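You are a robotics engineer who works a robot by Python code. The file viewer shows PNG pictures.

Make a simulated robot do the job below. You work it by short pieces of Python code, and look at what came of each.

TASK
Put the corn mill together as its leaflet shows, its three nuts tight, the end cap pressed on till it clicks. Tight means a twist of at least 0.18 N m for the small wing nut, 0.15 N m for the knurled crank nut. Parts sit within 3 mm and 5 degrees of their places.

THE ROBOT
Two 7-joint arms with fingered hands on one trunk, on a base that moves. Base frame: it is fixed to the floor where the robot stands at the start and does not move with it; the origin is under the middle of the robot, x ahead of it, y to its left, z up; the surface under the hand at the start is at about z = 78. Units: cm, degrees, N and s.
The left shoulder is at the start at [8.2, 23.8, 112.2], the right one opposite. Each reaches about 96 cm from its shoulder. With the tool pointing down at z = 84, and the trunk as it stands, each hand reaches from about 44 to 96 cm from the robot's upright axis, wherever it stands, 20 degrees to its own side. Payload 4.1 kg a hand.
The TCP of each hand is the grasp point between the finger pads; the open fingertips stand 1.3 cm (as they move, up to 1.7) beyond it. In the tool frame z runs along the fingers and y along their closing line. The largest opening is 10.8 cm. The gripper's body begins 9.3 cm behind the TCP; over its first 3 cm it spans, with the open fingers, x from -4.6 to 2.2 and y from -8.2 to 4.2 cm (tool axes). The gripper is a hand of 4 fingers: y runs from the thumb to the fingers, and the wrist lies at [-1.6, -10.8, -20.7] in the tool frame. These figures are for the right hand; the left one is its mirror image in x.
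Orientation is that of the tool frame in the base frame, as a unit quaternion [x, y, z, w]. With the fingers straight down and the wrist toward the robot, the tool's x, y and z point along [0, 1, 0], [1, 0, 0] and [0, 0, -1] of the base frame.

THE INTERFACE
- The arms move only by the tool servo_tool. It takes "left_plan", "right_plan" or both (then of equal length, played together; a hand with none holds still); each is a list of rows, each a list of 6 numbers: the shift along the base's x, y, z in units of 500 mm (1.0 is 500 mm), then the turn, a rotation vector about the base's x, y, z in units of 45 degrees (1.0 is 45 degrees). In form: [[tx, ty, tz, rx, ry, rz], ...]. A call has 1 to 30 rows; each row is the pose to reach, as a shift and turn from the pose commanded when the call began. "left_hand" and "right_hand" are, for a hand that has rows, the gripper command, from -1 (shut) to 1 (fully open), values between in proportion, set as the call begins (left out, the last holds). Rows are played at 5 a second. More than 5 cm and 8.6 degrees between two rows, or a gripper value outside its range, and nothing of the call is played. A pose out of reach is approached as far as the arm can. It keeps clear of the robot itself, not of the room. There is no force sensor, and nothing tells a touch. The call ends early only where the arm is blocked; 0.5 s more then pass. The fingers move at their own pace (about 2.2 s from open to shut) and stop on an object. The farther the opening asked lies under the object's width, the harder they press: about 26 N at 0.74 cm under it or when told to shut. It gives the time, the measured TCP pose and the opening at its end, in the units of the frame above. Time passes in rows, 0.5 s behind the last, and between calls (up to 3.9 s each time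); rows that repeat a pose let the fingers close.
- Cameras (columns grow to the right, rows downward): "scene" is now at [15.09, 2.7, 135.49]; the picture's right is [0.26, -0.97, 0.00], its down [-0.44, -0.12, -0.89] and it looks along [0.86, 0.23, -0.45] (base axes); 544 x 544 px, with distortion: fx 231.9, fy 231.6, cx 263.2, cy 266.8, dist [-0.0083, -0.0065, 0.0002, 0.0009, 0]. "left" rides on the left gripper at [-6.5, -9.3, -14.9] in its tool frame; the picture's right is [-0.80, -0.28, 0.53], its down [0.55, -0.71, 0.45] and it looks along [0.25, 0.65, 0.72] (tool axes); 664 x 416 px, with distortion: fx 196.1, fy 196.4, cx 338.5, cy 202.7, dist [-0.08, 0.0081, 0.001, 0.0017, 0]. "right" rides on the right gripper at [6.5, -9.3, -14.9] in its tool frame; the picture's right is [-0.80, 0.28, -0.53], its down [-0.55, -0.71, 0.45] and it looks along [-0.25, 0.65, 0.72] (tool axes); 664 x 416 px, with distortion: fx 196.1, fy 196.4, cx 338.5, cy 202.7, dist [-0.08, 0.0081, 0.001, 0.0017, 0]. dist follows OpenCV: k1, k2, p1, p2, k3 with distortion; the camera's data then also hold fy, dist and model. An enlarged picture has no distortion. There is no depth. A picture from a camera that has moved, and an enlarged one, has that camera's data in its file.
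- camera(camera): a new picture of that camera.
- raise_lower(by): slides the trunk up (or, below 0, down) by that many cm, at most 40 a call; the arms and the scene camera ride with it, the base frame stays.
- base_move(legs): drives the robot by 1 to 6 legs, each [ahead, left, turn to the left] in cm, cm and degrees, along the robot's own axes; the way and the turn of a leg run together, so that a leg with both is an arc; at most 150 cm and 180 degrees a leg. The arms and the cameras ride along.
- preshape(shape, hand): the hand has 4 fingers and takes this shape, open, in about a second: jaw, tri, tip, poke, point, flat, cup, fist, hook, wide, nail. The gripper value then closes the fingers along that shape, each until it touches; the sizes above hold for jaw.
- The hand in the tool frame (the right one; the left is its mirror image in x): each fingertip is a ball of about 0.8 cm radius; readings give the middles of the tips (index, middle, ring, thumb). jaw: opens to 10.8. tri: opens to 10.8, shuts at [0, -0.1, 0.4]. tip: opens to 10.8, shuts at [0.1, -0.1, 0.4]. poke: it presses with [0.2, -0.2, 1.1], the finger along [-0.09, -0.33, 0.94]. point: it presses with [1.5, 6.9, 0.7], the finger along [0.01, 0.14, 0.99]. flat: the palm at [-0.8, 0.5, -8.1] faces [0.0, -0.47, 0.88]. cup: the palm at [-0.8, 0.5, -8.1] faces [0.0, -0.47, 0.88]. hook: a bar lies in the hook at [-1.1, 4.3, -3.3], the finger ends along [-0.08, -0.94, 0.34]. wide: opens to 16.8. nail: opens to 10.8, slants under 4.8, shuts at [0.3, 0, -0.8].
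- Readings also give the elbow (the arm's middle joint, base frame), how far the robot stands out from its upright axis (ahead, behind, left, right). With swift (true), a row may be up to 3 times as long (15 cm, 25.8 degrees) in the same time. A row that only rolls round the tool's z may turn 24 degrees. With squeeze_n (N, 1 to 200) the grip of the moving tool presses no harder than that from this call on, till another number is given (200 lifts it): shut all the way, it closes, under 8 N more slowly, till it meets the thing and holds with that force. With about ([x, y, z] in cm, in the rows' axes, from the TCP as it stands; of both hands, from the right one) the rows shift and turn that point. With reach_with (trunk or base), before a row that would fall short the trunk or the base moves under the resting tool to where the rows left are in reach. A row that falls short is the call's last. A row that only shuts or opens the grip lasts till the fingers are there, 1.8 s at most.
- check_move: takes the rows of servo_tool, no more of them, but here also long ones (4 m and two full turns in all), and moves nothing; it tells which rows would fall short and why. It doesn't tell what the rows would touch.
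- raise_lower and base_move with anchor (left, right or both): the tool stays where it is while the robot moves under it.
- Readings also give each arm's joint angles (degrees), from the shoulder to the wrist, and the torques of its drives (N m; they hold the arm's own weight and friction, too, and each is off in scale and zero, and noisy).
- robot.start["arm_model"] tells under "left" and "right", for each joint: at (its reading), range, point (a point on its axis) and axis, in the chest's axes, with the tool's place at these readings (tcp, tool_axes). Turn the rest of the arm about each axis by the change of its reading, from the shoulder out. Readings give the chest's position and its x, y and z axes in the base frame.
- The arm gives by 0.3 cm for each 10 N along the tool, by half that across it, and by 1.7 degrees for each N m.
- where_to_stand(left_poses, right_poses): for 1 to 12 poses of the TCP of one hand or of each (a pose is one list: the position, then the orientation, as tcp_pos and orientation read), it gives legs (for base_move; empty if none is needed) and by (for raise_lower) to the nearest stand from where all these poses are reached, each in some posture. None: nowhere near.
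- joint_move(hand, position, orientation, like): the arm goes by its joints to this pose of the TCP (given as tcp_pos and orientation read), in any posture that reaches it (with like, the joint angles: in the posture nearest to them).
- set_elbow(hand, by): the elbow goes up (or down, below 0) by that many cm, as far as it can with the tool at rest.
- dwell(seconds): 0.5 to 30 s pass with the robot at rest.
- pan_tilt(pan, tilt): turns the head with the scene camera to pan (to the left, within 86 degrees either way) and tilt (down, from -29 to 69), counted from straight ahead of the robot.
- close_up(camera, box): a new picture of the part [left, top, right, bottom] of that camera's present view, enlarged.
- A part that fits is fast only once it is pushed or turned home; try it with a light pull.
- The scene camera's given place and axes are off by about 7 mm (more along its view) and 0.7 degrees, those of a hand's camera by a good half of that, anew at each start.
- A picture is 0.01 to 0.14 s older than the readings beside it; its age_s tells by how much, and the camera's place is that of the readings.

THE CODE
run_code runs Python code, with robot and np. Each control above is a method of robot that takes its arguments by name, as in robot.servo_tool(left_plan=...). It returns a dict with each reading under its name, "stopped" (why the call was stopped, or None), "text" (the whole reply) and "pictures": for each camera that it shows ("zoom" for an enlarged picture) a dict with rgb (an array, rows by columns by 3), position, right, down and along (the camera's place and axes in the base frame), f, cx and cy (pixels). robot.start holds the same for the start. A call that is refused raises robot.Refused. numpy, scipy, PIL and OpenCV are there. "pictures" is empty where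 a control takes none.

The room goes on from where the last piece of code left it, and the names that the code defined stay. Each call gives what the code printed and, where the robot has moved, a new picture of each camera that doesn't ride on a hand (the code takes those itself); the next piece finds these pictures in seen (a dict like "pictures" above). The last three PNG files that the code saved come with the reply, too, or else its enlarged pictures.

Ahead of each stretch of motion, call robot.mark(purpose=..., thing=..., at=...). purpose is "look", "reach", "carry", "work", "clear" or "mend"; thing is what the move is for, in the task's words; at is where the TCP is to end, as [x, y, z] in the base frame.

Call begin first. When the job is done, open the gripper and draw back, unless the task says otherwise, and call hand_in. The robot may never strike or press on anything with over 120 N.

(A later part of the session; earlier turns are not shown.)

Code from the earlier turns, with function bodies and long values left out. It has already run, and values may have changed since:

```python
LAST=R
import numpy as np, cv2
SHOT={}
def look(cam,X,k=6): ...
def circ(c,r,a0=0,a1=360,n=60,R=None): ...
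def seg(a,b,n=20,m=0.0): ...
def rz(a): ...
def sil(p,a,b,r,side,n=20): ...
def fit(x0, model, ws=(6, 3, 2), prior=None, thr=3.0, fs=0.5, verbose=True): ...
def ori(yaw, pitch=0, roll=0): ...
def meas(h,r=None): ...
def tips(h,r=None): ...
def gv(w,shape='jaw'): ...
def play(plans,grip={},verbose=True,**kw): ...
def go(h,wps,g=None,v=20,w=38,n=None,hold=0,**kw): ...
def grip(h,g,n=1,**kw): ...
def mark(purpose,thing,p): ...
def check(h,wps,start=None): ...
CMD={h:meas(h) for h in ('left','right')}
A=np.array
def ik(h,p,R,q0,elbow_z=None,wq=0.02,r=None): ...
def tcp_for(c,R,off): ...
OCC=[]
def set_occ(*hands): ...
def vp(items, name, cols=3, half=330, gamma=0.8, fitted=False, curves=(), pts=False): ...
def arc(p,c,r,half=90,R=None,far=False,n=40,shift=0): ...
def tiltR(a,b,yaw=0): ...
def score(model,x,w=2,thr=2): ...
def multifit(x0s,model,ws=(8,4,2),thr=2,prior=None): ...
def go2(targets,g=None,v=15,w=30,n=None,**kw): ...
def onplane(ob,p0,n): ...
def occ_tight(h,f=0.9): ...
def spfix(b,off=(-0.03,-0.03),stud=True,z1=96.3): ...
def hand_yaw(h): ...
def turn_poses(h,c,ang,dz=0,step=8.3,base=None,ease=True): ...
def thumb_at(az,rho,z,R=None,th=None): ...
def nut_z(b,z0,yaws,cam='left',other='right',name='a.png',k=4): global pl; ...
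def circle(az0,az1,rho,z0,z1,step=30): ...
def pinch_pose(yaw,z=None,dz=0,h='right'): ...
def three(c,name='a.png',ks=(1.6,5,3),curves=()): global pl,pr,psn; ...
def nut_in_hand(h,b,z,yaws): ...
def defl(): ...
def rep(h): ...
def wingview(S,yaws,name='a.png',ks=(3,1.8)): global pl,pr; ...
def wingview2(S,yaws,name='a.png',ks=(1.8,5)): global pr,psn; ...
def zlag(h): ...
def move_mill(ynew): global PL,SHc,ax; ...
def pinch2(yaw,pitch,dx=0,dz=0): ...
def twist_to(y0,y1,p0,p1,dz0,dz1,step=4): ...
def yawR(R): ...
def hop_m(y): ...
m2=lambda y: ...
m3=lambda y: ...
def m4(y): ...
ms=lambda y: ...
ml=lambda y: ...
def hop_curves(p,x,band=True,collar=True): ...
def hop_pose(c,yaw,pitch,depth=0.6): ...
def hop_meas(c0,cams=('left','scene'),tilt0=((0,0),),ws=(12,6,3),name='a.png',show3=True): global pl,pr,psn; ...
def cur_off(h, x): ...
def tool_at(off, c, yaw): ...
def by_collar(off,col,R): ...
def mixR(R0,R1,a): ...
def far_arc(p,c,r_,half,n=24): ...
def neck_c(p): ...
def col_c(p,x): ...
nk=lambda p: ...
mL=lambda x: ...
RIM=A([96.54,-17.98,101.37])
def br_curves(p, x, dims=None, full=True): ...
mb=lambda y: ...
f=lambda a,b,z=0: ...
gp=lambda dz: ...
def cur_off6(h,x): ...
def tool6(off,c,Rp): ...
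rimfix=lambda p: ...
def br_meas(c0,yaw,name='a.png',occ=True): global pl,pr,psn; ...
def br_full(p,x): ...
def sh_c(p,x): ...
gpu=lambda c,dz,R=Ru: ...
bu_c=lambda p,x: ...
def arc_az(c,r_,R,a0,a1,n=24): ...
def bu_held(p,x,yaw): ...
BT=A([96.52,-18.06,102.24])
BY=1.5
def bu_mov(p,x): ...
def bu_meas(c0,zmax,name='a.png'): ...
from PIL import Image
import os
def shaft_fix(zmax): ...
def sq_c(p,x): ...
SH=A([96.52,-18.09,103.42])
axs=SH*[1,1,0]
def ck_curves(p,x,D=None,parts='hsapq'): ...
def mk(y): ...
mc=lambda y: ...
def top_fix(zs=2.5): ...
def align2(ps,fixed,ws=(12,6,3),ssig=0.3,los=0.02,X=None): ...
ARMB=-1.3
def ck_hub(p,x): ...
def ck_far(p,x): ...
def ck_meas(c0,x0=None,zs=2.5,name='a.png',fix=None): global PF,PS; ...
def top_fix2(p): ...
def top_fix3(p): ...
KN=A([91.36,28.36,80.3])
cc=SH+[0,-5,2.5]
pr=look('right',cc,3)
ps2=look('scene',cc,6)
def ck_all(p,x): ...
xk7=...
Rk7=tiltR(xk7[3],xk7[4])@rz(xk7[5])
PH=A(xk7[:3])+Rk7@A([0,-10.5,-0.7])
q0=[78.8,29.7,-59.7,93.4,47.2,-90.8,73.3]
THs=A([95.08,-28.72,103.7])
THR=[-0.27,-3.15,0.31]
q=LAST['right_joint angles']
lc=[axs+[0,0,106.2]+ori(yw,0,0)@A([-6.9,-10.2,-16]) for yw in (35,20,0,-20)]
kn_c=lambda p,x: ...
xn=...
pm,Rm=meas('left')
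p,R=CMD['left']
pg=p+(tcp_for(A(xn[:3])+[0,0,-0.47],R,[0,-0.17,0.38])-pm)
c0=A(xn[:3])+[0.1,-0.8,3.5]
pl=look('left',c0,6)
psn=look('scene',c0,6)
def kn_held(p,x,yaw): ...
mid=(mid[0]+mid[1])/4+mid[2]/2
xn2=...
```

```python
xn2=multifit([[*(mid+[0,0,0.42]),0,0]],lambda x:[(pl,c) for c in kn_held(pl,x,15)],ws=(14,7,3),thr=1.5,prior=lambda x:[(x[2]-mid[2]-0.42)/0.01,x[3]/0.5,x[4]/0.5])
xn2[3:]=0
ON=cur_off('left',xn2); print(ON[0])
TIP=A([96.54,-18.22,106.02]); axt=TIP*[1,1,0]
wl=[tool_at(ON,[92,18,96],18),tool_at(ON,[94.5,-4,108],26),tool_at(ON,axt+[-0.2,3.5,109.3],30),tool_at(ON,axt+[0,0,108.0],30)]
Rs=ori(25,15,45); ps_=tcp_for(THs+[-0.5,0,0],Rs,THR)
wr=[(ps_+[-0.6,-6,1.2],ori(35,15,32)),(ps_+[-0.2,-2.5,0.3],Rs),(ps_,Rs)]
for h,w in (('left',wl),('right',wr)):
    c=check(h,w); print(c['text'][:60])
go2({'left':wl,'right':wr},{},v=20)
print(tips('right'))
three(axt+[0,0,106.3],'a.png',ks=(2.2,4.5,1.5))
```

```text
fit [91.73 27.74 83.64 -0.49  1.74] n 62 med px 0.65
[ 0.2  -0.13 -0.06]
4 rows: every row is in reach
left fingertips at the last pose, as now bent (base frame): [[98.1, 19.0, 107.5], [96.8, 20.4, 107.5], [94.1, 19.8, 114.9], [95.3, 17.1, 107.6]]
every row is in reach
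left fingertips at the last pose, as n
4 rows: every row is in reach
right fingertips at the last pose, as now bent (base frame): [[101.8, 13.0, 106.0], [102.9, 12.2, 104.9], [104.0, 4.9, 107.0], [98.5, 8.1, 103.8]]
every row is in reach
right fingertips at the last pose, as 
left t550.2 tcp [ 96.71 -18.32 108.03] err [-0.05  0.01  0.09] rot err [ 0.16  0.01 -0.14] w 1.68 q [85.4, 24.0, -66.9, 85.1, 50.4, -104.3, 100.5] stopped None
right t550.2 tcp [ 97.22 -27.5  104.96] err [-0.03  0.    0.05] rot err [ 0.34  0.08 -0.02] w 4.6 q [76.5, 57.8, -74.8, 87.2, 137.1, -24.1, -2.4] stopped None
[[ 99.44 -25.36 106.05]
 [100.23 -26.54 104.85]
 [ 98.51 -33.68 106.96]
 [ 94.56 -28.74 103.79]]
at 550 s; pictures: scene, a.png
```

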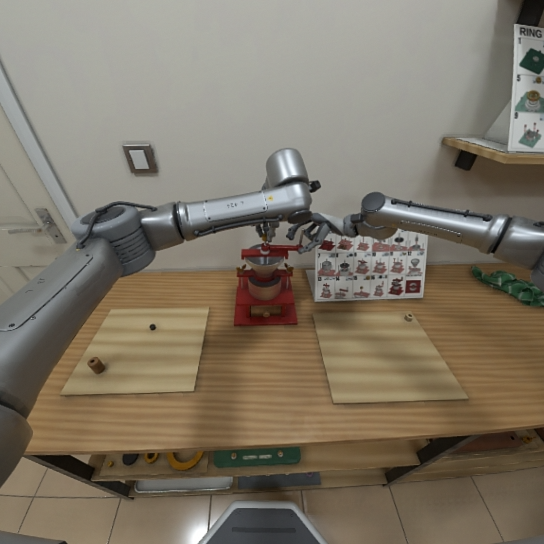

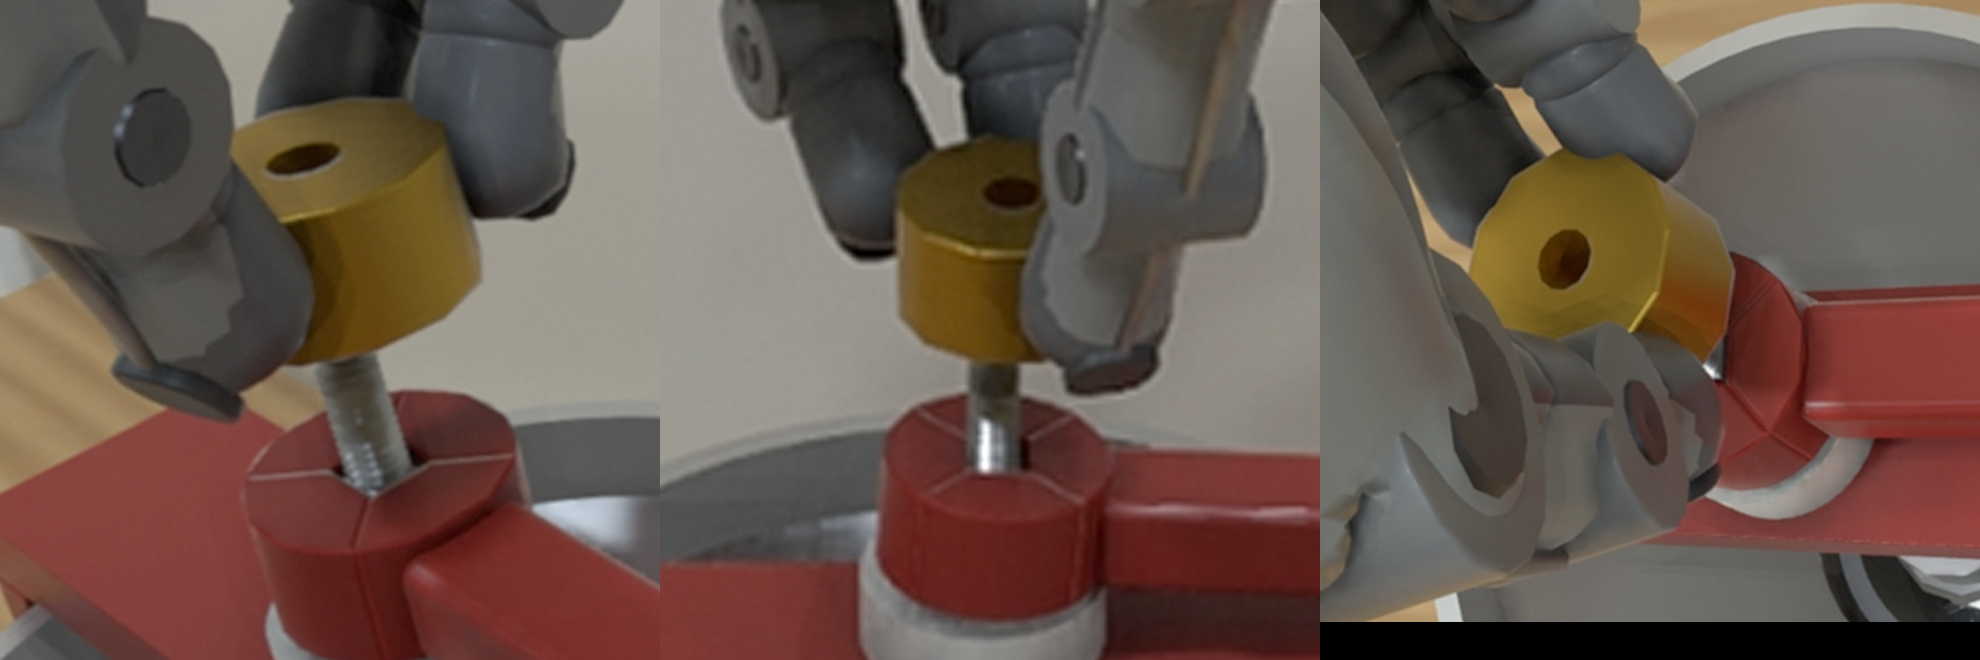

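```python
def poly(c,r_,R,yaw,a0,a1,m=0.15,n=4):
    out=[]
    for k in range(-24,24):
        a=yaw+30*k
        if a0<=a+15<=a1:
            P0=A(c)+R@(rz(a)@A([r_,0,0])); P1=A(c)+R@(rz(a+30)@A([r_,0,0])); out.append(seg(P0+(P1-P0)*m,P1+(P0-P1)*m,n))
    return out
def kn_mov(p,x,hy,y0):
    c=A(x[:3]); R=tiltR(x[3],x[4]); z=R[:,2]; r_=x[6]; H=x[7]
    def pl_(cc,a0,a1):
        out=[]
        for k in range(-24,24):
            if a0<=y0+30*k+15<=a1:
                a=x[5]+30*k; P0=cc+R@(rz(a)@A([r_,0,0])); P1=cc+R@(rz(a+30)@A([r_,0,0])); out.append(seg(P0+(P1-P0)*.15,P1+(P0-P1)*.15,5))
        return out
    out=[circ(c,0.33,R=R,n=20)]
    if p.cam=='left': out+=pl_(c,hy-140,hy-55)+pl_(c,hy+55,hy+120)+pl_(c,hy-15,hy+15)+pl_(c-z*H,hy-130,hy-60)
    elif p.cam=='right': out+=pl_(c,-120,-40)+pl_(c-z*H,-135,-35)
    else: out+=pl_(c,90,190)+pl_(c-z*H,90,200)
    return out
def thr_fix(xk,zs=1.0):
    c=A(xk[:3]); R=tiltR(xk[3],xk[4])@rz(xk[5]); f=lambda a,b,z=0:c+R@A([a,b,z])
    def F(p):
        if p.cam=='left': return [arc_az(c,1.27,R,-150,-50,20),seg(f(0.62,-1.6,-0.22),f(0.62,-3.5,-0.22),12),seg(f(-0.62,-1.6,ARMB),f(-0.62,-3.5,ARMB),12)]
        return [circ(c,1.27,R=R,n=36),arc_az(c-R[:,2]*1.38,1.27,R,150,235,14)]
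    return F
OCC.clear(); ps=[pr,psn,pl]
align2(ps,thr_fix(xk7),X=TIP)
xt=multifit([[TIP[0]+d,TIP[1]+e] for d in (-0.05,0.05) for e in (-0.05,0.05)],lambda y:[(p,sil(p,A([y[0],y[1],104.9]),A([y[0],y[1],105.7]),0.295,s)) for p in (pr,psn) for s in (1,-1)],ws=(8,4,2))
best=None
for y0 in (0,10,20):
    m=lambda x:[(p,c) for p in ps for c in kn_mov(p,x,30,y0)]
    x=multifit([[axt[0]+0.1,axt[1]-0.15,108.0+dz,0,0,y0,1.29,1.38] for dz in (-0.1,0.1)],m,ws=(14,7,3),thr=1.5); s=score(m,x)
    if best is None or s>best[0]: best=(s,x,y0)
_,xn3,y0=best
ims=[]
cc=axt+[0,0,106.3]
for p,k in zip(ps,(2.2,4.5,1.5)):
    vp([(p,cc,k)],'t.png',cols=1,half=330,curves=thr_fix(xk7)(p)+kn_mov(p,xn3,30,y0)+[sil(p,A([xt[0],xt[1],104.9]),A([xt[0],xt[1],105.7]),0.295,s) for s in (1,-1)]); ims.append(np.array(Image.open('t.png')))
Image.fromarray(np.hstack(ims)).save('a.png'); os.remove('t.png')
print(xt,xn3, 'bottom',xn3[:3]-tiltR(xn3[3],xn3[4])[:,2]*xn3[7]-A([xt[0],xt[1],106.02]))
```

```text
fit [-0.01 -0.03 -0.06] n 51 med px 0.82
fit [0.03 0.   0.04] n 54 med px 0.38
fit [ 0.   -0.14 -0.08] n 45 med px 0.40
fit [ 96.57 -18.25] n 71 med px 0.32
fit [ 96.59 -18.45 108.06   2.78   2.23   6.09   1.26   1.42] n 140 med px 0.54
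fit [ 96.48 -18.47 108.14   1.79  -1.38  12.57   1.27   1.42] n 128 med px 0.39
fit [ 96.49 -18.45 108.12   4.43   4.11  14.32   1.32   1.41] n 129 med px 0.44
[ 96.57 -18.25] [ 96.59 -18.45 108.06   2.78   2.23   6.09   1.26   1.42] bottom [-0.03 -0.12  0.62]
at 550 s; pictures: a.png
```

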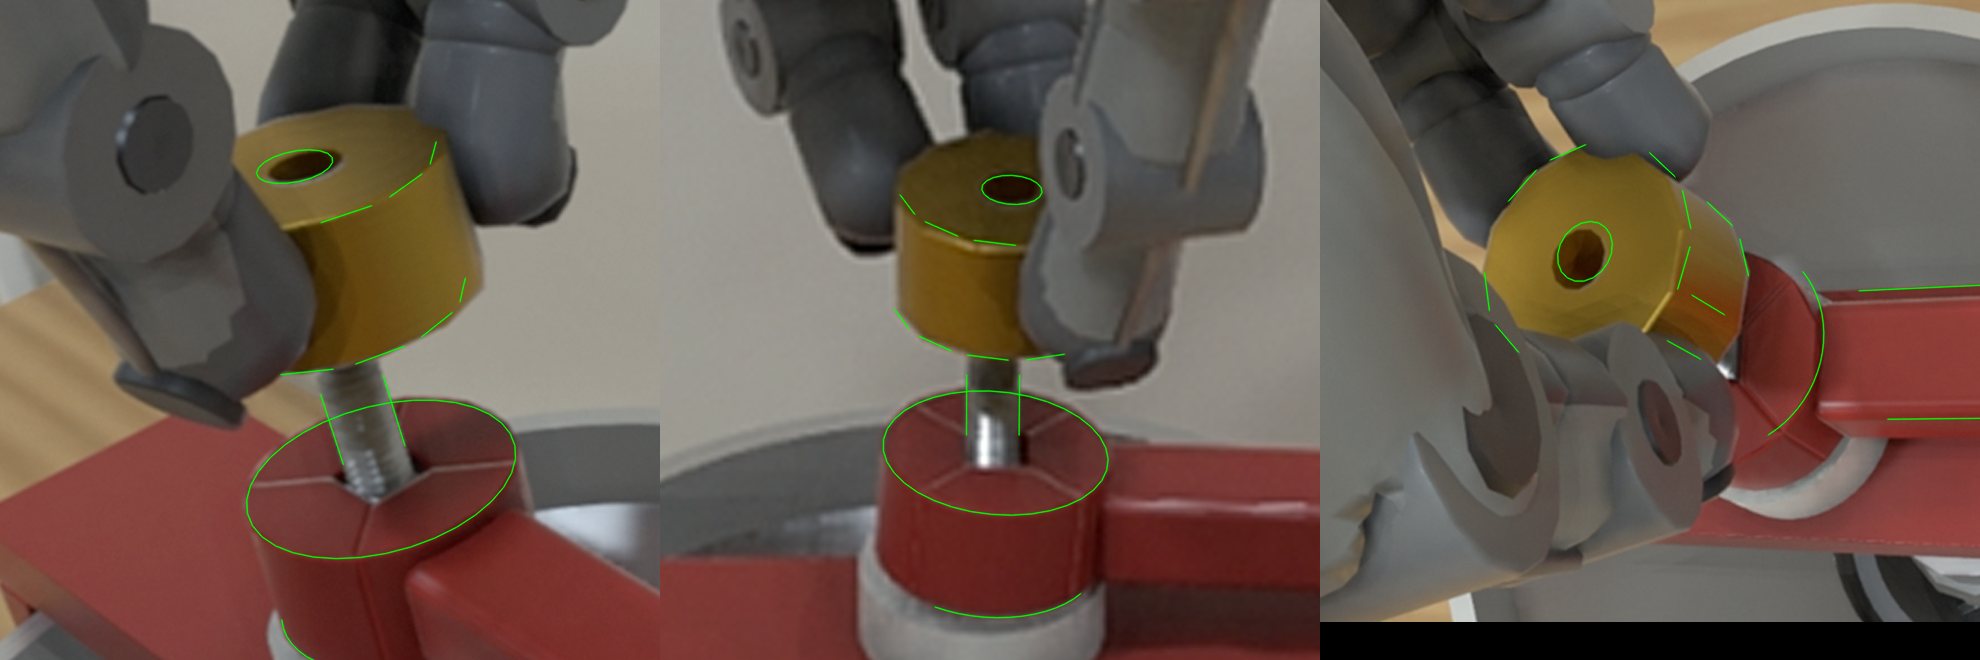

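```python
xb_=multifit([[96.62+d,-18.45,108.06] for d in (0,0.08)],lambda y:[(p,circ(A(y[:3]),0.32,n=24)) for p in (pr,psn)],ws=(8,4,2),thr=1.5)
SHOT.pop(pl.shot,None)
align2([pl],lambda p:[circ(A(xb_),0.32,n=24)],X=TIP)
res=[]
for y0 in (0,5,10,15,20,25):
    m=lambda x:[(p,c) for p in ps for c in kn_mov(p,x,30,y0)]
    x=fit([*xb_,0,0,y0,1.3,1.4],m,ws=(7,4,2),thr=1.0,verbose=False,prior=lambda x:np.r_[(x[:3]-xb_)/0.005,(x[6]-1.3)/0.01]); res.append((score(m,x),x,y0)); print(round(res[-1][0],1),x,y0)
_,xn3,y0=max(res,key=lambda r:r[0])
ims=[]
for p,k in zip(ps,(2.2,4.5,1.5)):
    vp([(p,cc,k)],'t.png',cols=1,half=330,curves=thr_fix(xk7)(p)+kn_mov(p,xn3,30,y0)+[sil(p,A([xt[0],xt[1],104.9]),A([xt[0],xt[1],105.7]),0.295,s) for s in (1,-1)]); ims.append(np.array(Image.open('t.png')))
Image.fromarray(np.hstack(ims)).save('a.png'); os.remove('t.png')
print(xt,xn3, 'bottom',xn3[:3]-tiltR(xn3[3],xn3[4])[:,2]*xn3[7]-A([xt[0],xt[1],106.02]))
```

```text
fit [ 96.68 -18.46 108.03] n 48 med px 0.18
fit [ 0.17 -0.23 -0.09] n 28 med px 0.18
141 [ 96.68 -18.46 108.03  -0.71   1.02   6.51   1.3    1.4 ] 0
152 [ 96.68 -18.46 108.03  -0.95   0.94  13.02   1.3    1.4 ] 5
150 [ 96.68 -18.46 108.03  -0.93   0.81  13.3    1.3    1.4 ] 10
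157 [ 96.68 -18.46 108.03  -0.59   0.6   13.58   1.3    1.4 ] 15
150 [ 96.68 -18.46 108.03  -0.56   1.12  13.83   1.3    1.4 ] 20
150 [ 96.68 -18.46 108.03  -0.61   1.62  14.95   1.3    1.4 ] 25
[ 96.57 -18.25] [ 96.68 -18.46 108.03  -0.59   0.6   13.58   1.3    1.4 ] bottom [ 0.1  -0.22  0.61]
at 550 s; pictures: a.png
```

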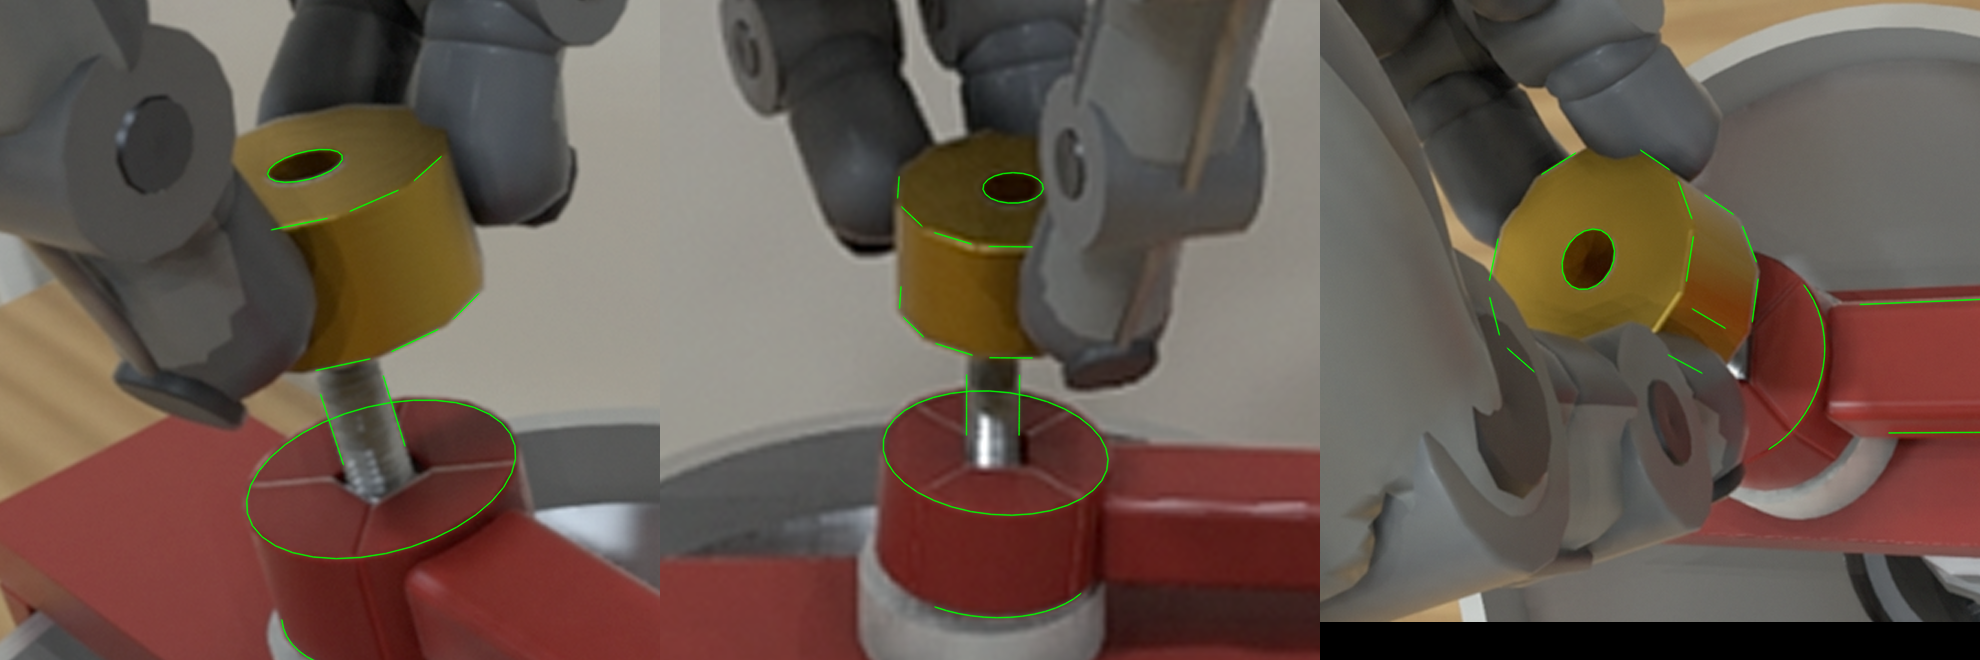

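```python
p,R=CMD['left']; pr_,Rr=CMD['right']
go2({'left':[(p+[-0.09,0.19,-0.42],R)],'right':[(pr_+[0.45,0,0],Rr)]},{},v=2)
def kn_meas(z0,zs=(104.9,105.6),name='a.png'):
    global pr,psn,pl
    cc=axt+[0,0,(z0+104.7)/2]; pr=look('right',cc,6); psn=look('scene',cc,6); pl=look('left',cc,6); OCC.clear()
    def fx(p):
        c=A(xk7[:3]); R=tiltR(xk7[3],xk7[4])@rz(xk7[5])
        return [arc(p,c,1.27,95,R,n=28),arc_az(c-R[:,2]*1.38,1.27,R,150,235,14)]+([sil(p,axt+[0,0,zs[0]],axt+[0,0,zs[1]],0.295,s) for s in (1,-1)] if zs else [])
    align2([pr,psn],fx,X=TIP)
    y=multifit([[axt[0]+d,axt[1]+e,z0+f_] for d in (-0.08,0.08) for e in (-0.08,0.08) for f_ in (0,0.15)],lambda y:[(p,circ(A(y[:3]),0.32,n=24)) for p in (pr,psn)],ws=(8,4,2),thr=1.5)
    ims=[]
    for p,k in zip((pr,psn,pl),(2.2,4.5,1.5)):
        vp([(p,cc,k)],'t.png',cols=1,half=330,curves=(fx(p) if p is not pl else [])+[circ(A(y),0.32)]); ims.append(np.array(Image.open('t.png')))
    Image.fromarray(np.hstack(ims)).save(name); os.remove('t.png')
    print('nut top rel axis',y-axt); return y
TIP=A([96.585,-18.25,106.02]); axt=TIP*[1,1,0]
yn=kn_meas(107.6,zs=(104.9,105.35))
```

```text
left t551.9 tcp [ 96.5  -18.   107.48] err [-0.16  0.14 -0.04] rot err [ 0.    0.   -0.14] w 1.68 q [84.7, 24.5, -67.0, 86.1, 50.1, -104.3, 100.8] stopped None
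right t551.9 tcp [ 97.62 -27.47 105.02] err [-0.08  0.04  0.11] rot err [ 0.34  0.08 -0.02] w 4.6 q [76.3, 57.0, -74.1, 85.8, 137.0, -24.9, -2.7] stopped None
fit [-0.02  0.04  0.07] n 82 med px 0.36
fit [ 0.01 -0.01  0.02] n 78 med px 0.53
fit [ 96.5  -18.07 107.59] n 48 med px 0.42
nut top rel axis [ -0.09   0.18 107.59]
at 552 s; pictures: scene, a.png
```

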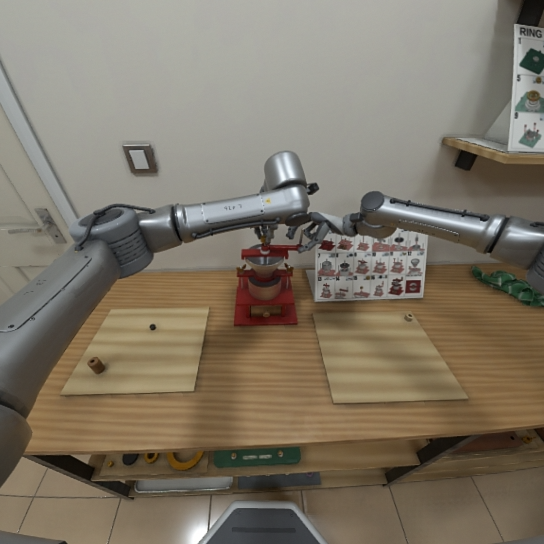

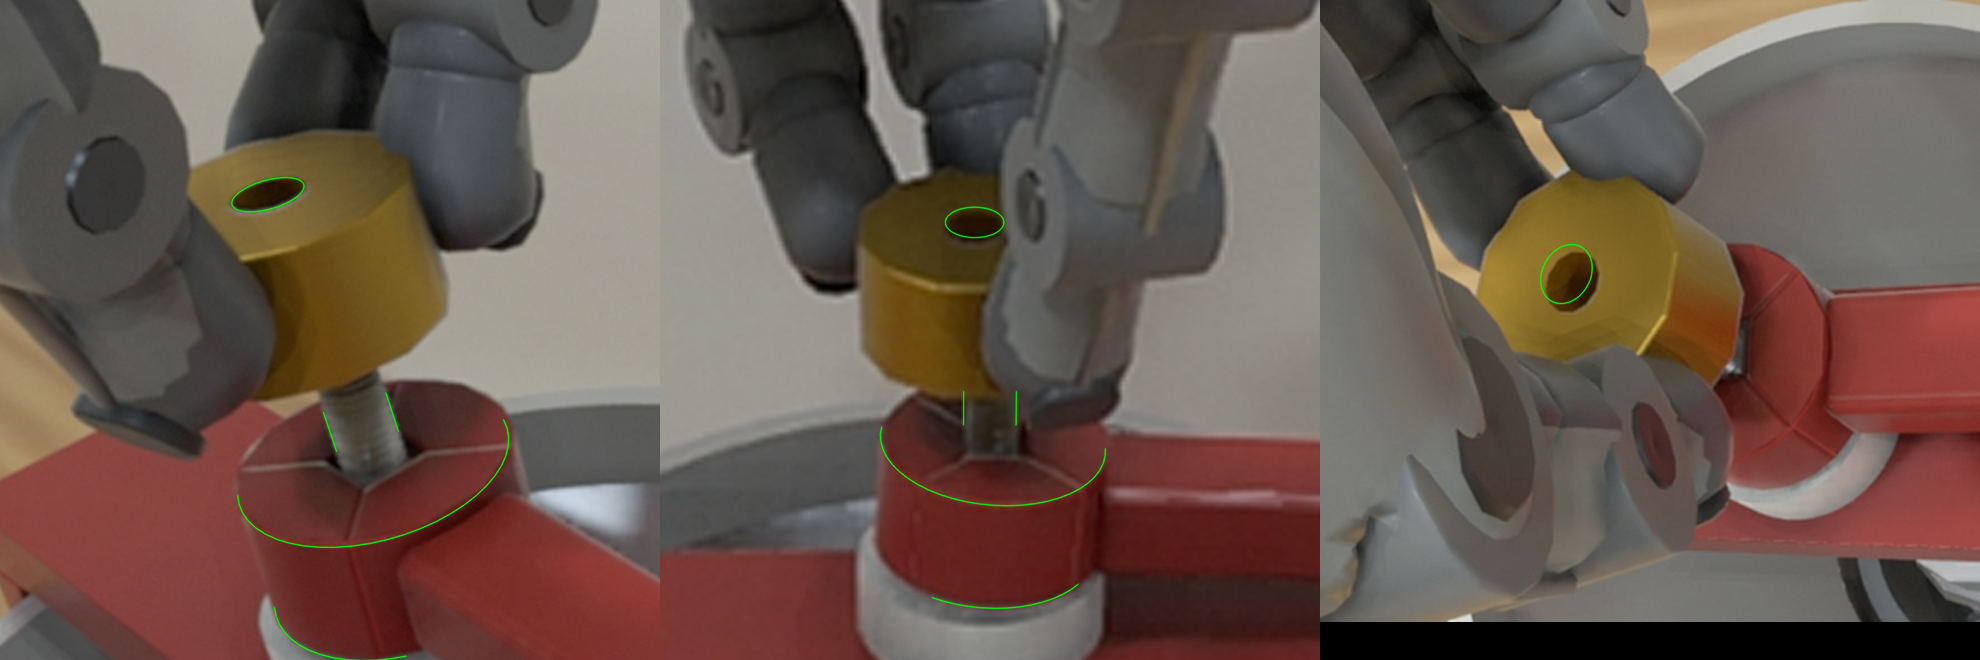

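```python
p,R=CMD['left']; d=A([0.08,-0.17,0])
go('left',[(p+d+[0,0,-0.05],R),(p+d+[0,0,-0.15],R),(p+d+[0,0,-0.75],R)],v=1.0); print(LAST['left_fingertips'])
yn=kn_meas(106.85,zs=None)
```

```text
left t553.6 tcp [ 96.57 -18.22 106.75] err [-0.17  0.08 -0.02] rot err [ 0.16  0.01 -0.14] w 1.69 q [84.3, 24.1, -67.3, 85.6, 49.5, -103.8, 101.0] stopped None
[[-0.89, 1.16, 0.34], [0.96, 1.56, 0.37], [2.65, -0.38, -7.05], [0.14, -2.01, 0.36]]
fit [-0.06  0.06  0.07] n 40 med px 0.52
fit [-0.01  0.02 -0.01] n 44 med px 0.45
fit [ 96.55 -18.25 106.86] n 48 med px 0.46
nut top rel axis [ -0.04  -0.   106.86]
at 554 s; pictures: scene, a.png
```

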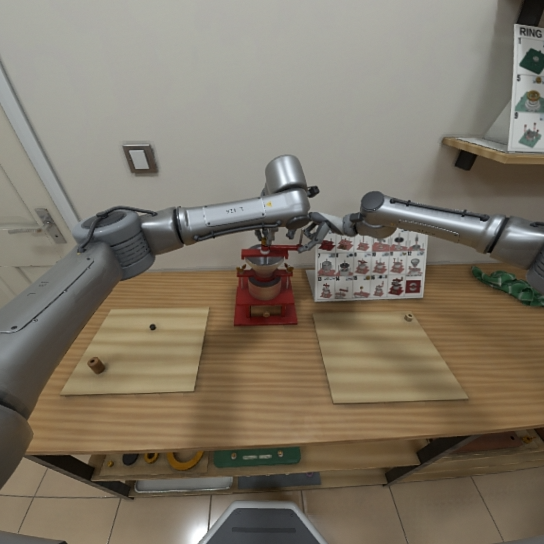

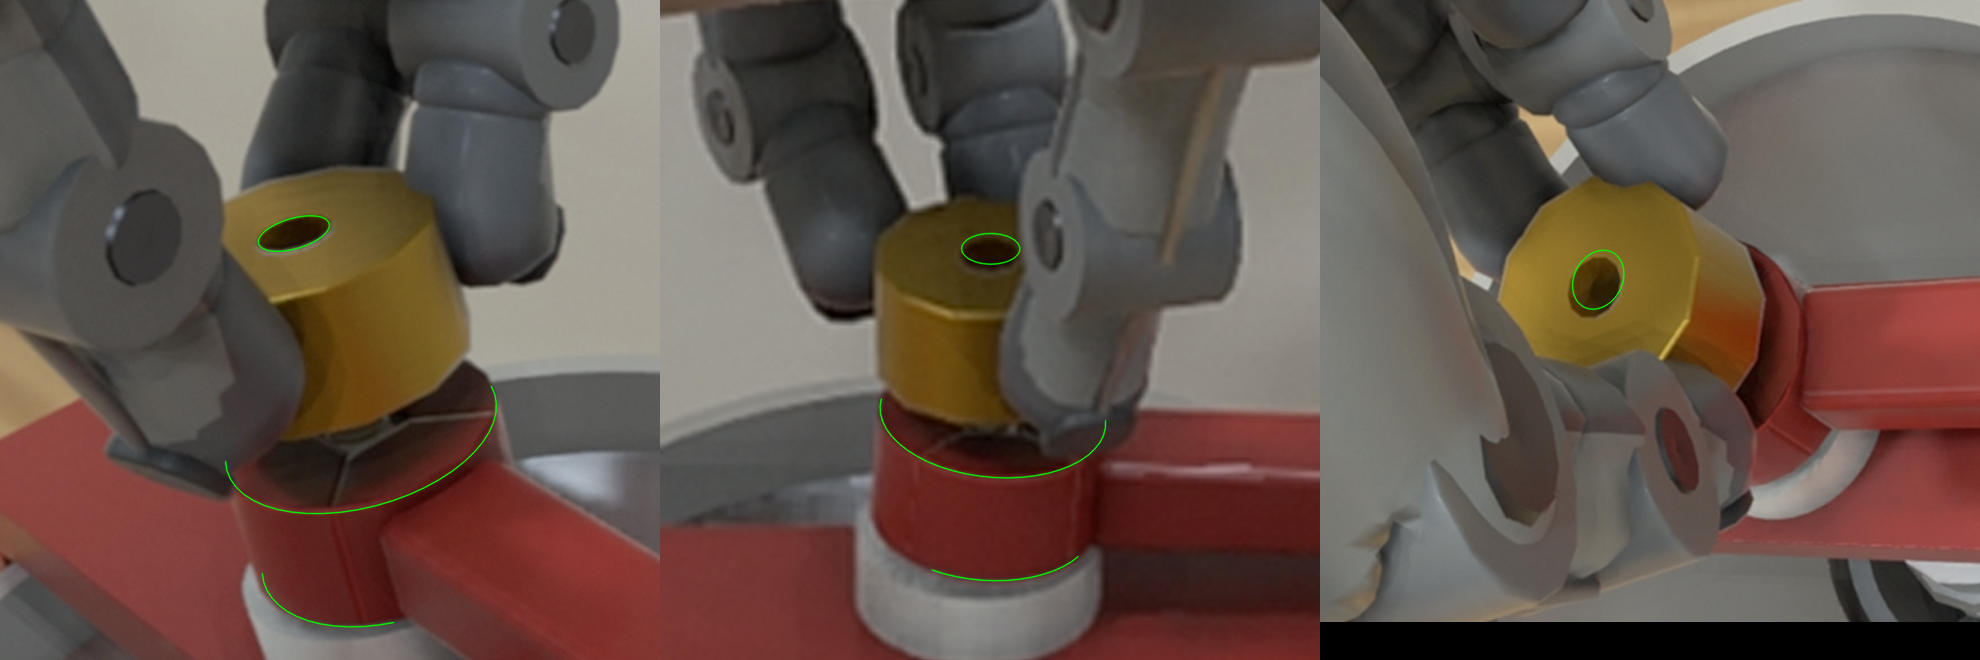

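```python
p,R=CMD['left']
go('left',[(p+[0.02,0.02,-0.55],R)],v=1.0); print(LAST['left_fingertips'])
yn=kn_meas(106.35,zs=None)
```

```text
left t554.9 tcp [ 96.68 -18.11 106.33] err [-0.08  0.17  0.11] rot err [ 0.09 -0.07 -0.14] w 1.69 q [83.9, 24.1, -67.5, 85.6, 49.1, -103.5, 101.0] stopped None
[[-1.0, 1.2, 0.31], [0.96, 1.56, 0.37], [2.65, -0.38, -7.05], [0.14, -2.01, 0.36]]
fit [-0.08  0.05  0.03] n 38 med px 0.70
fit [-0.02 -0.07 -0.03] n 45 med px 0.52
fit [ 96.57 -18.24 106.52] n 48 med px 0.31
nut top rel axis [ -0.02   0.01 106.52]
at 555 s; pictures: scene, a.png
```

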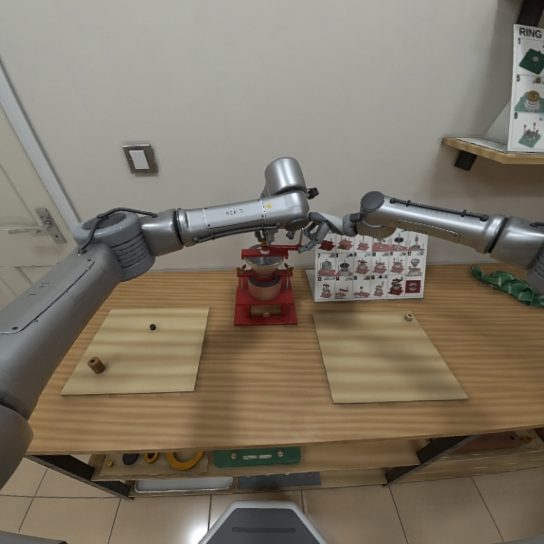

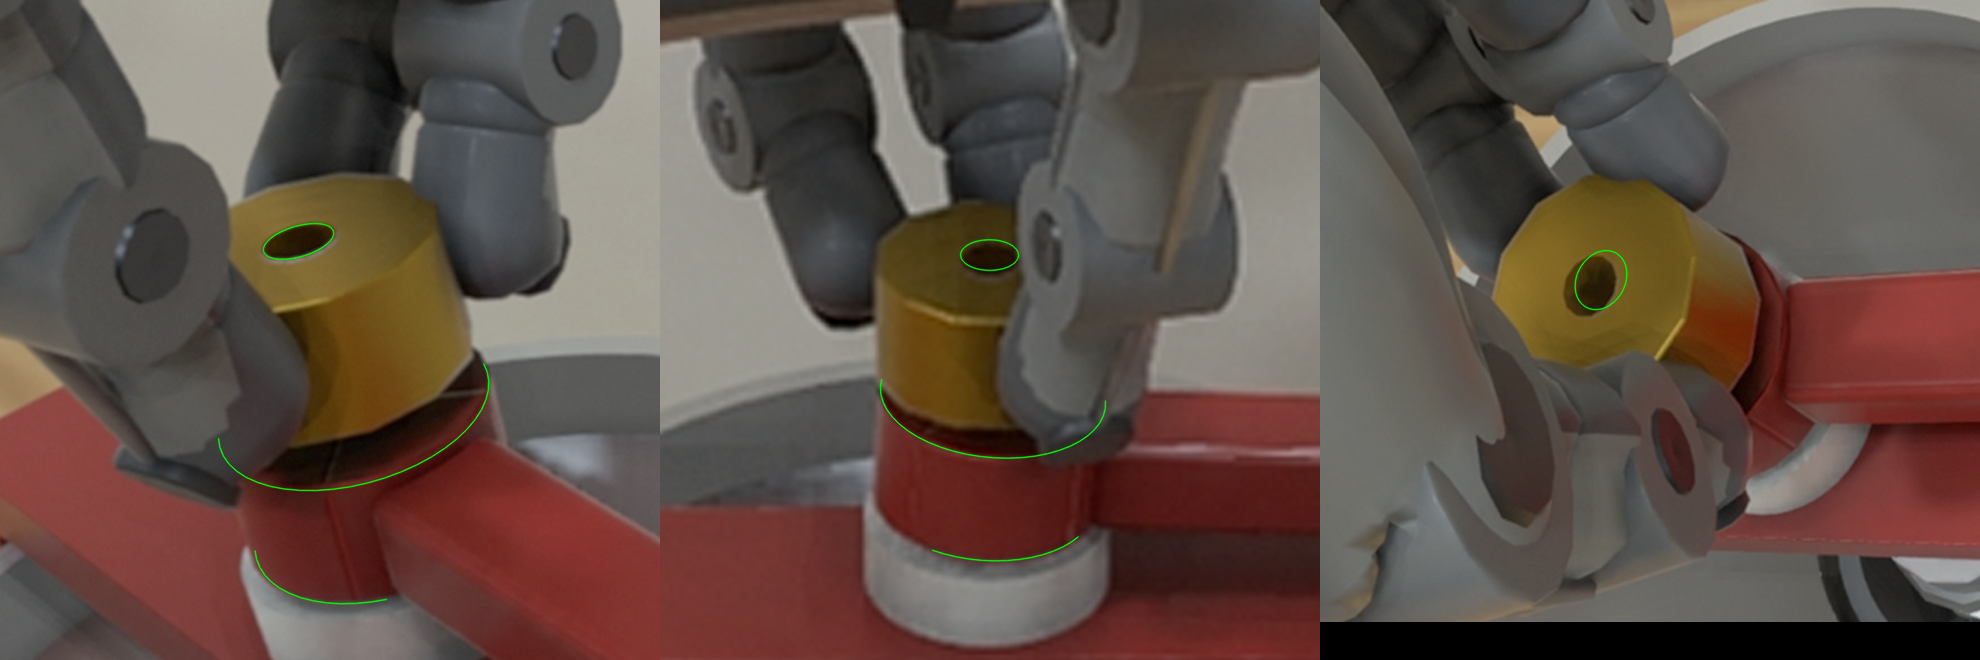

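```python
p,R=CMD['left']
AXK=A([p[0]-0.11,p[1]-0.10,0])
mark('work','knurled nut',p)
play({'left':turn_poses('left',AXK,-70,dz=0.03)}); rep('left')
def crank_state(name='a.png',x0=None):
    global pr,psn,xck
    cc=SH+[0,-3.5,1.5]; pr=look('right',cc,3); psn=look('scene',cc,6); OCC.clear(); set_occ('left','right'); OCC[:]=[(a_,b_,r_*0.95) for a_,b_,r_ in OCC]
    rf=lambda p:[arc(p,RIM,6.2,70,np.eye(3),n=40),arc(p,RIM,5.82,70,np.eye(3),n=40),arc(p,RIM-[0,0,1.15],6.2,60,np.eye(3),n=30)]
    align2([pr,psn],rf,X=RIM)
    x0=xck if x0 is None else x0
    def mdl(p,x):
        c=A(x[:3]); R=tiltR(x[3],x[4])@rz(x[5]); z=R[:,2]; f=lambda a,b,z=0:c+R@A([a,b,z]); c2=f(0,-10.5,-0.02)
        out=[arc_az(c-z*1.38,1.27,R,130,235,18),seg(f(0.62,-2.8,-0.22),f(0.62,-9,-0.22),30),seg(f(-0.62,-1.8,ARMB),f(-0.62,-8,ARMB),30),arc_az(c2,1.09,R,20,150,16)]
        return out+[sil(p,c2+z*1.0,c2+z*4.5,0.39,s) for s in (1,-1)]+[max([sil(p,c-z*1.3,c-z*0.3,1.27,s) for s in (1,-1)],key=lambda q:(q[0]-c)@A([-0.5,1,0]))]
    xck=multifit([A(x0)+[0,0,0,a,0,b] for a in (0,-1.5,-3.5) for b in (0,-1,-2)],lambda x:[(p,c) for p in (pr,psn) for c in mdl(p,x)],ws=(10,5,2))
    xbr=fit([BT[0],BT[1],BY],lambda y:[(p,c) for p in (psn,) for c in br_full(p,[y[0],y[1],102.24,0,0,y[2]])[:4]+br_full(p,[y[0],y[1],102.24,0,0,y[2]])[5:]],ws=(8,4,2),verbose=False)
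    print('crank',xck,'bridge',xbr-[BT[0],BT[1],0])
    ims=[]
    for p,k in zip((pr,psn),(1.3,2.3)):
        vp([(p,cc,k)],'t.png',cols=1,half=430,curves=mdl(p,xck)); ims.append(np.array(Image.open('t.png')))
    Image.fromarray(np.hstack(ims)).save(name); os.remove('t.png')
xck=xk7.copy(); crank_state()
```

```text
left t557.4 tcp [ 96.82 -18.33 106.29] err [0.04 0.12 0.04] rot err [-0.08 -0.14  0.17] w 1.74 q [79.3, 37.1, -62.9, 92.0, 67.0, -65.1, 32.6] stopped None
 yaw -40 w 1.74 [[-0.95, 1.04, 0.36], [0.96, 1.56, 0.37], [0.14, -2.01, 0.36]] tq [-0.49, -1.01, 0.46, 0.06]
fit [0.02 0.07 0.09] n 79 med px 0.38
fit [0.03 0.03 0.04] n 113 med px 0.20
fit [ 96.85 -18.23 104.67   3.87   2.05   2.1 ] n 285 med px 0.34
crank [ 96.85 -18.23 104.67   3.87   2.05   2.09] bridge [ 0.06 -0.01  1.31]
at 557 s; pictures: scene, a.png
```

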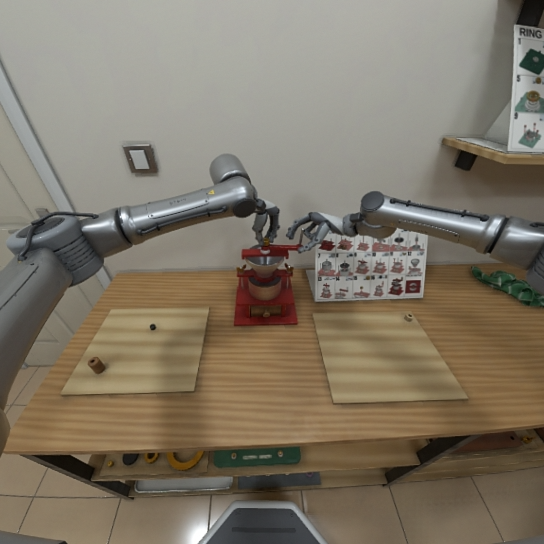

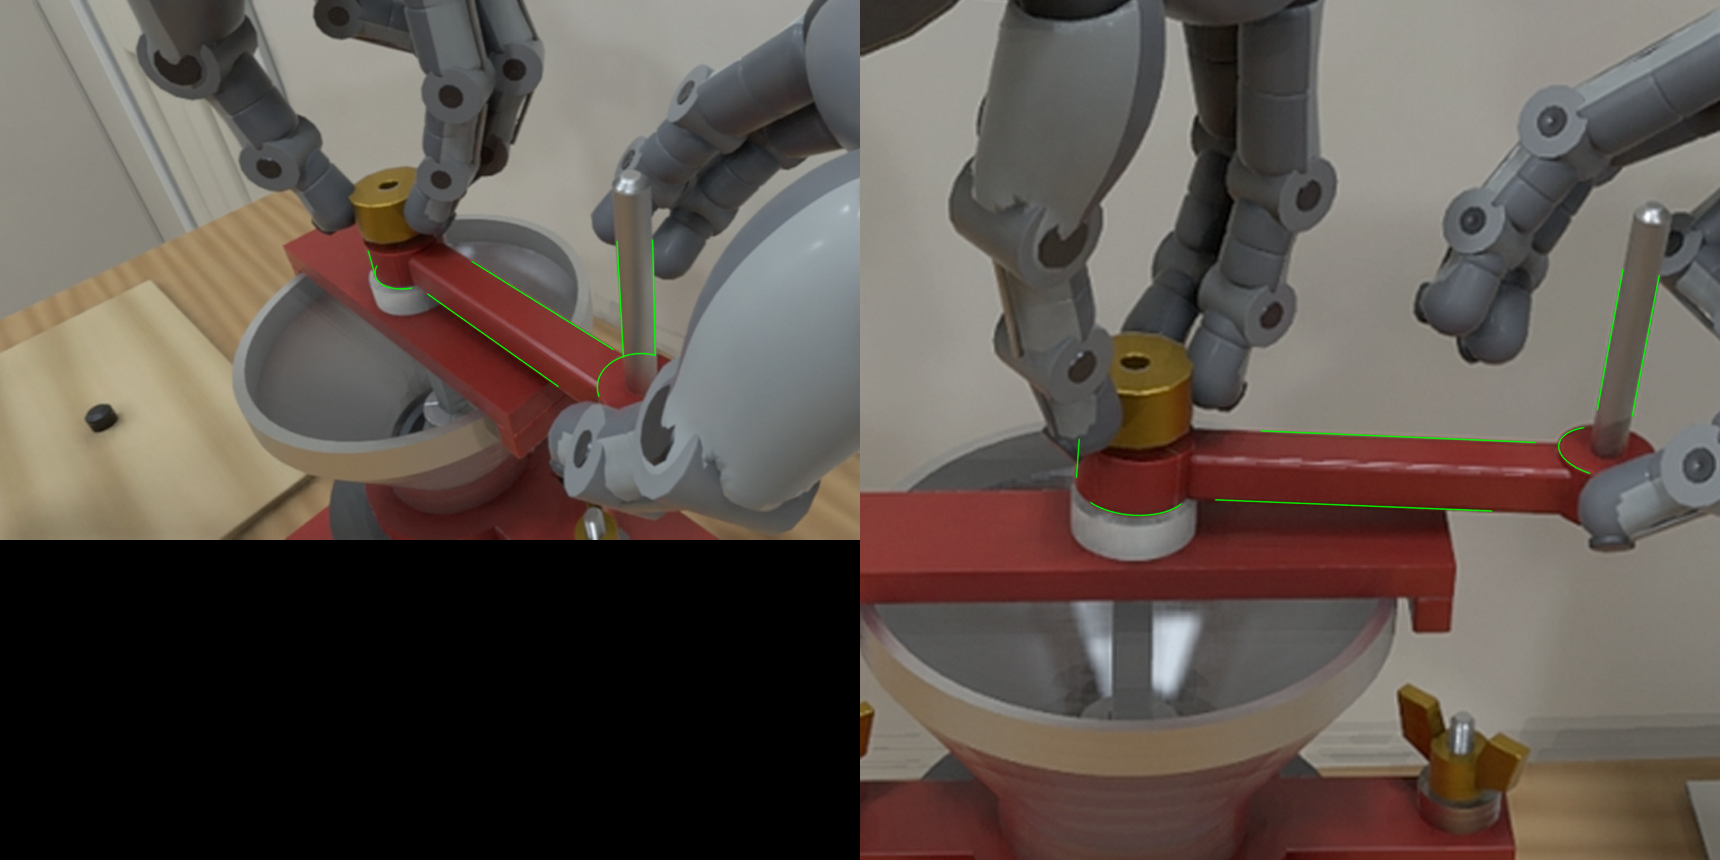

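```python
def nut_pos(z0,name=None):
    global pr,psn
    cc=SH+[0,0,1.0]; pr=look('right',cc,3.5); psn=look('scene',cc,6); set_occ('left','right'); OCC[:]=[(a_,b_,r_*0.95) for a_,b_,r_ in OCC]
    rf=lambda p:[arc(p,RIM,6.2,70,np.eye(3),n=40),arc(p,RIM,5.82,70,np.eye(3),n=40),arc(p,RIM-[0,0,1.15],6.2,60,np.eye(3),n=30)]
    align2([pr,psn],rf,X=RIM); OCC.clear()
    y=multifit([[96.6+d,-18.22+e,z0] for d in (-0.25,0,0.25) for e in (-0.2,0,0.2)],lambda y:[(p,circ(A(y[:3]),0.32,n=24)) for p in (pr,psn)],ws=(6,3,2),thr=1.5)
    if name: vp([(pr,cc+[0,0,1],2.6),(psn,cc+[0,0,1],4)],name,half=330,curves=[circ(A(y),0.32)])
    print('nut',y,'cmd',CMD['left'][0],'yaw %.0f'%hand_yaw('left'),'meas',meas('left')[0]); return y
y40=nut_pos(106.5)
P=turn_poses('left',AXK,-68,dz=-0.02); n=len(P)
corr=A([96.58,-18.22,0])-y40*[1,1,0]; print(corr)
P=[(p_+corr*min(1,(i+1)/4),R_) for i,(p_,R_) in enumerate(P)]
c=check('left',[P[-1]]); print(c['text'][:40])
play({'left':P}); rep('left')
y108=nut_pos(106.5,'a.png')
```

```text
fit [0.02 0.07 0.09] n 70 med px 0.32
fit [0.02 0.01 0.03] n 112 med px 0.25
fit [ 96.8  -18.16 106.5 ] n 46 med px 0.68
nut [ 96.8  -18.17 106.5 ] cmd [ 96.79 -18.45 106.25] yaw -40 meas [ 96.82 -18.33 106.29]
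[-0.22 -0.05  0.  ]
3 rows: every row is in reach
left fingertips at the last pose, as now bent (base frame): [[95.5, 17.1, 105.8], [97.5, 16.8, 105.8], [99.0, 18.8, 113.3], [96.4, 20.3, 105.9]]
every row is in reach
left fingertips at
left t559.9 tcp [ 96.43 -18.41 106.43] err [0.02 0.17 0.2 ] rot err [-0.25 -0.03 -0.16] w 1.74 q [85.9, 23.4, -50.9, 51.6, 108.0, -88.3, -62.1] stopped None
 yaw -108 w 1.74 [[-0.95, 1.04, 0.36], [0.96, 1.56, 0.37], [0.14, -2.01, 0.36]] tq [1.75, -0.07, 0.29, 0.09]
fit [0.02 0.06 0.08] n 77 med px 0.39
fit [0.01 0.01 0.02] n 111 med px 0.23
fit [ 96.65 -18.36 106.51] n 47 med px 0.45
nut [ 96.65 -18.36 106.51] cmd [ 96.42 -18.59 106.23] yaw -108 meas [ 96.43 -18.41 106.43]
at 560 s; pictures: scene, a.png
```

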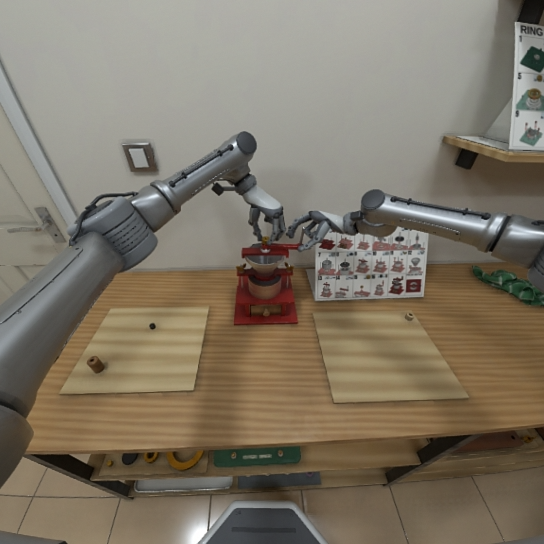

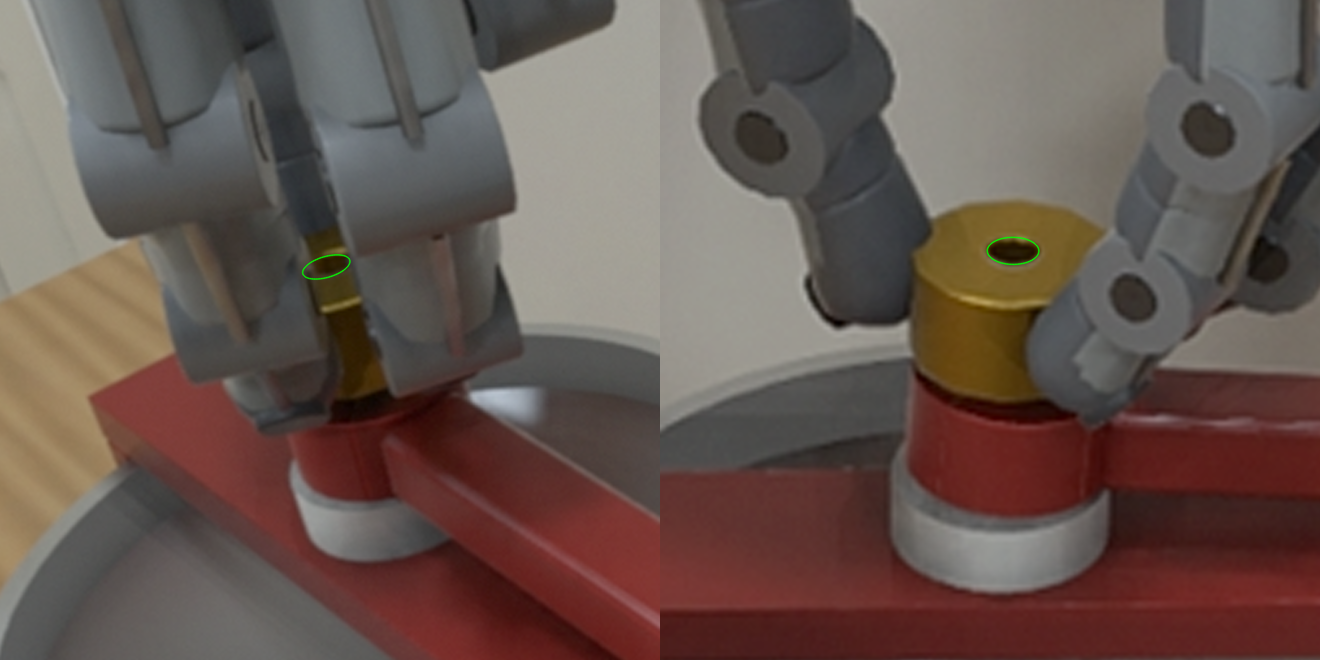

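```python
CK0=A([96.52,-18.25,106.2]); YA,YB_=35,-108
def roll_rows(p,y0,y1,step):
    n=int(np.ceil(abs(y1-y0)/step)); w=np.ones(n+2); w[0]=w[-1]=0.35; w[1]=w[-2]=0.8; f=np.cumsum(w)/w.sum()
    while np.max(w)/w.sum()*abs(y1-y0)>step: n+=1; w=np.ones(n+2); w[0]=w[-1]=0.35; w[1]=w[-2]=0.8; f=np.cumsum(w)/w.sum()
    return [(p,ori(y0+(y1-y0)*a,0,0)) for a in f]
def stroke(p,sq=10,y1=None):
    y0=hand_yaw('left'); y1=YB_ if y1 is None else y1
    play({'left':[(p,ori(y0,0,0))]+roll_rows(p,y0,YA,20)},{'left':gv(3.8,'tri')},verbose=False)
    e0=meas('left')[0]-p; s0=LAST['stopped']
    play({'left':[(p,ori(YA,0,0))]*3+roll_rows(p,YA,y1,15)},{'left':-1},verbose=False,squeeze_n=sq)
    print('t',LAST['clock'],'e0',e0,'e1',meas('left')[0]-p,'lag %.2f'%zlag('left'),'w',LAST['left_width'],s0,LAST['stopped'],'q',LAST['left_joint angles'],'thumbR',LAST['right_fingertips'][3])
print(CMD['left'][1]-ori(hand_yaw('left'),0,0))
stroke(CK0)
y=nut_pos(106.45,'b.png'); crank_state(x0=xk7)
```

```text
[[-0.  0.  0.]
 [ 0.  0.  0.]
 [ 0.  0.  0.]]
t 567.6 e0 [-0.07  0.2   0.01] e1 [-0.16  0.17  0.02] lag 0.41 w 1.66 None None q [85.7, 24.1, -52.0, 52.4, 108.6, -87.5, -61.7] thumbR [-0.26, -3.14, 0.26]
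fit [0.02 0.08 0.11] n 76 med px 0.48
fit [0.02 0.04 0.02] n 112 med px 0.23
fit [ 96.44 -18.09 106.42] n 42 med px 0.59
nut [ 96.44 -18.1  106.42] cmd [ 96.52 -18.25 106.2 ] yaw -108 meas [ 96.36 -18.08 106.22]
fit [0.02 0.09 0.12] n 87 med px 0.45
fit [0.03 0.05 0.04] n 111 med px 0.23
fit [ 96.51 -18.17 104.66   3.54   0.9    3.42] n 272 med px 0.37
crank [ 96.51 -18.17 104.66   3.54   0.9    3.42] bridge [ 0.09 -0.07  0.87]
at 568 s; pictures: scene, b.png, a.png
```

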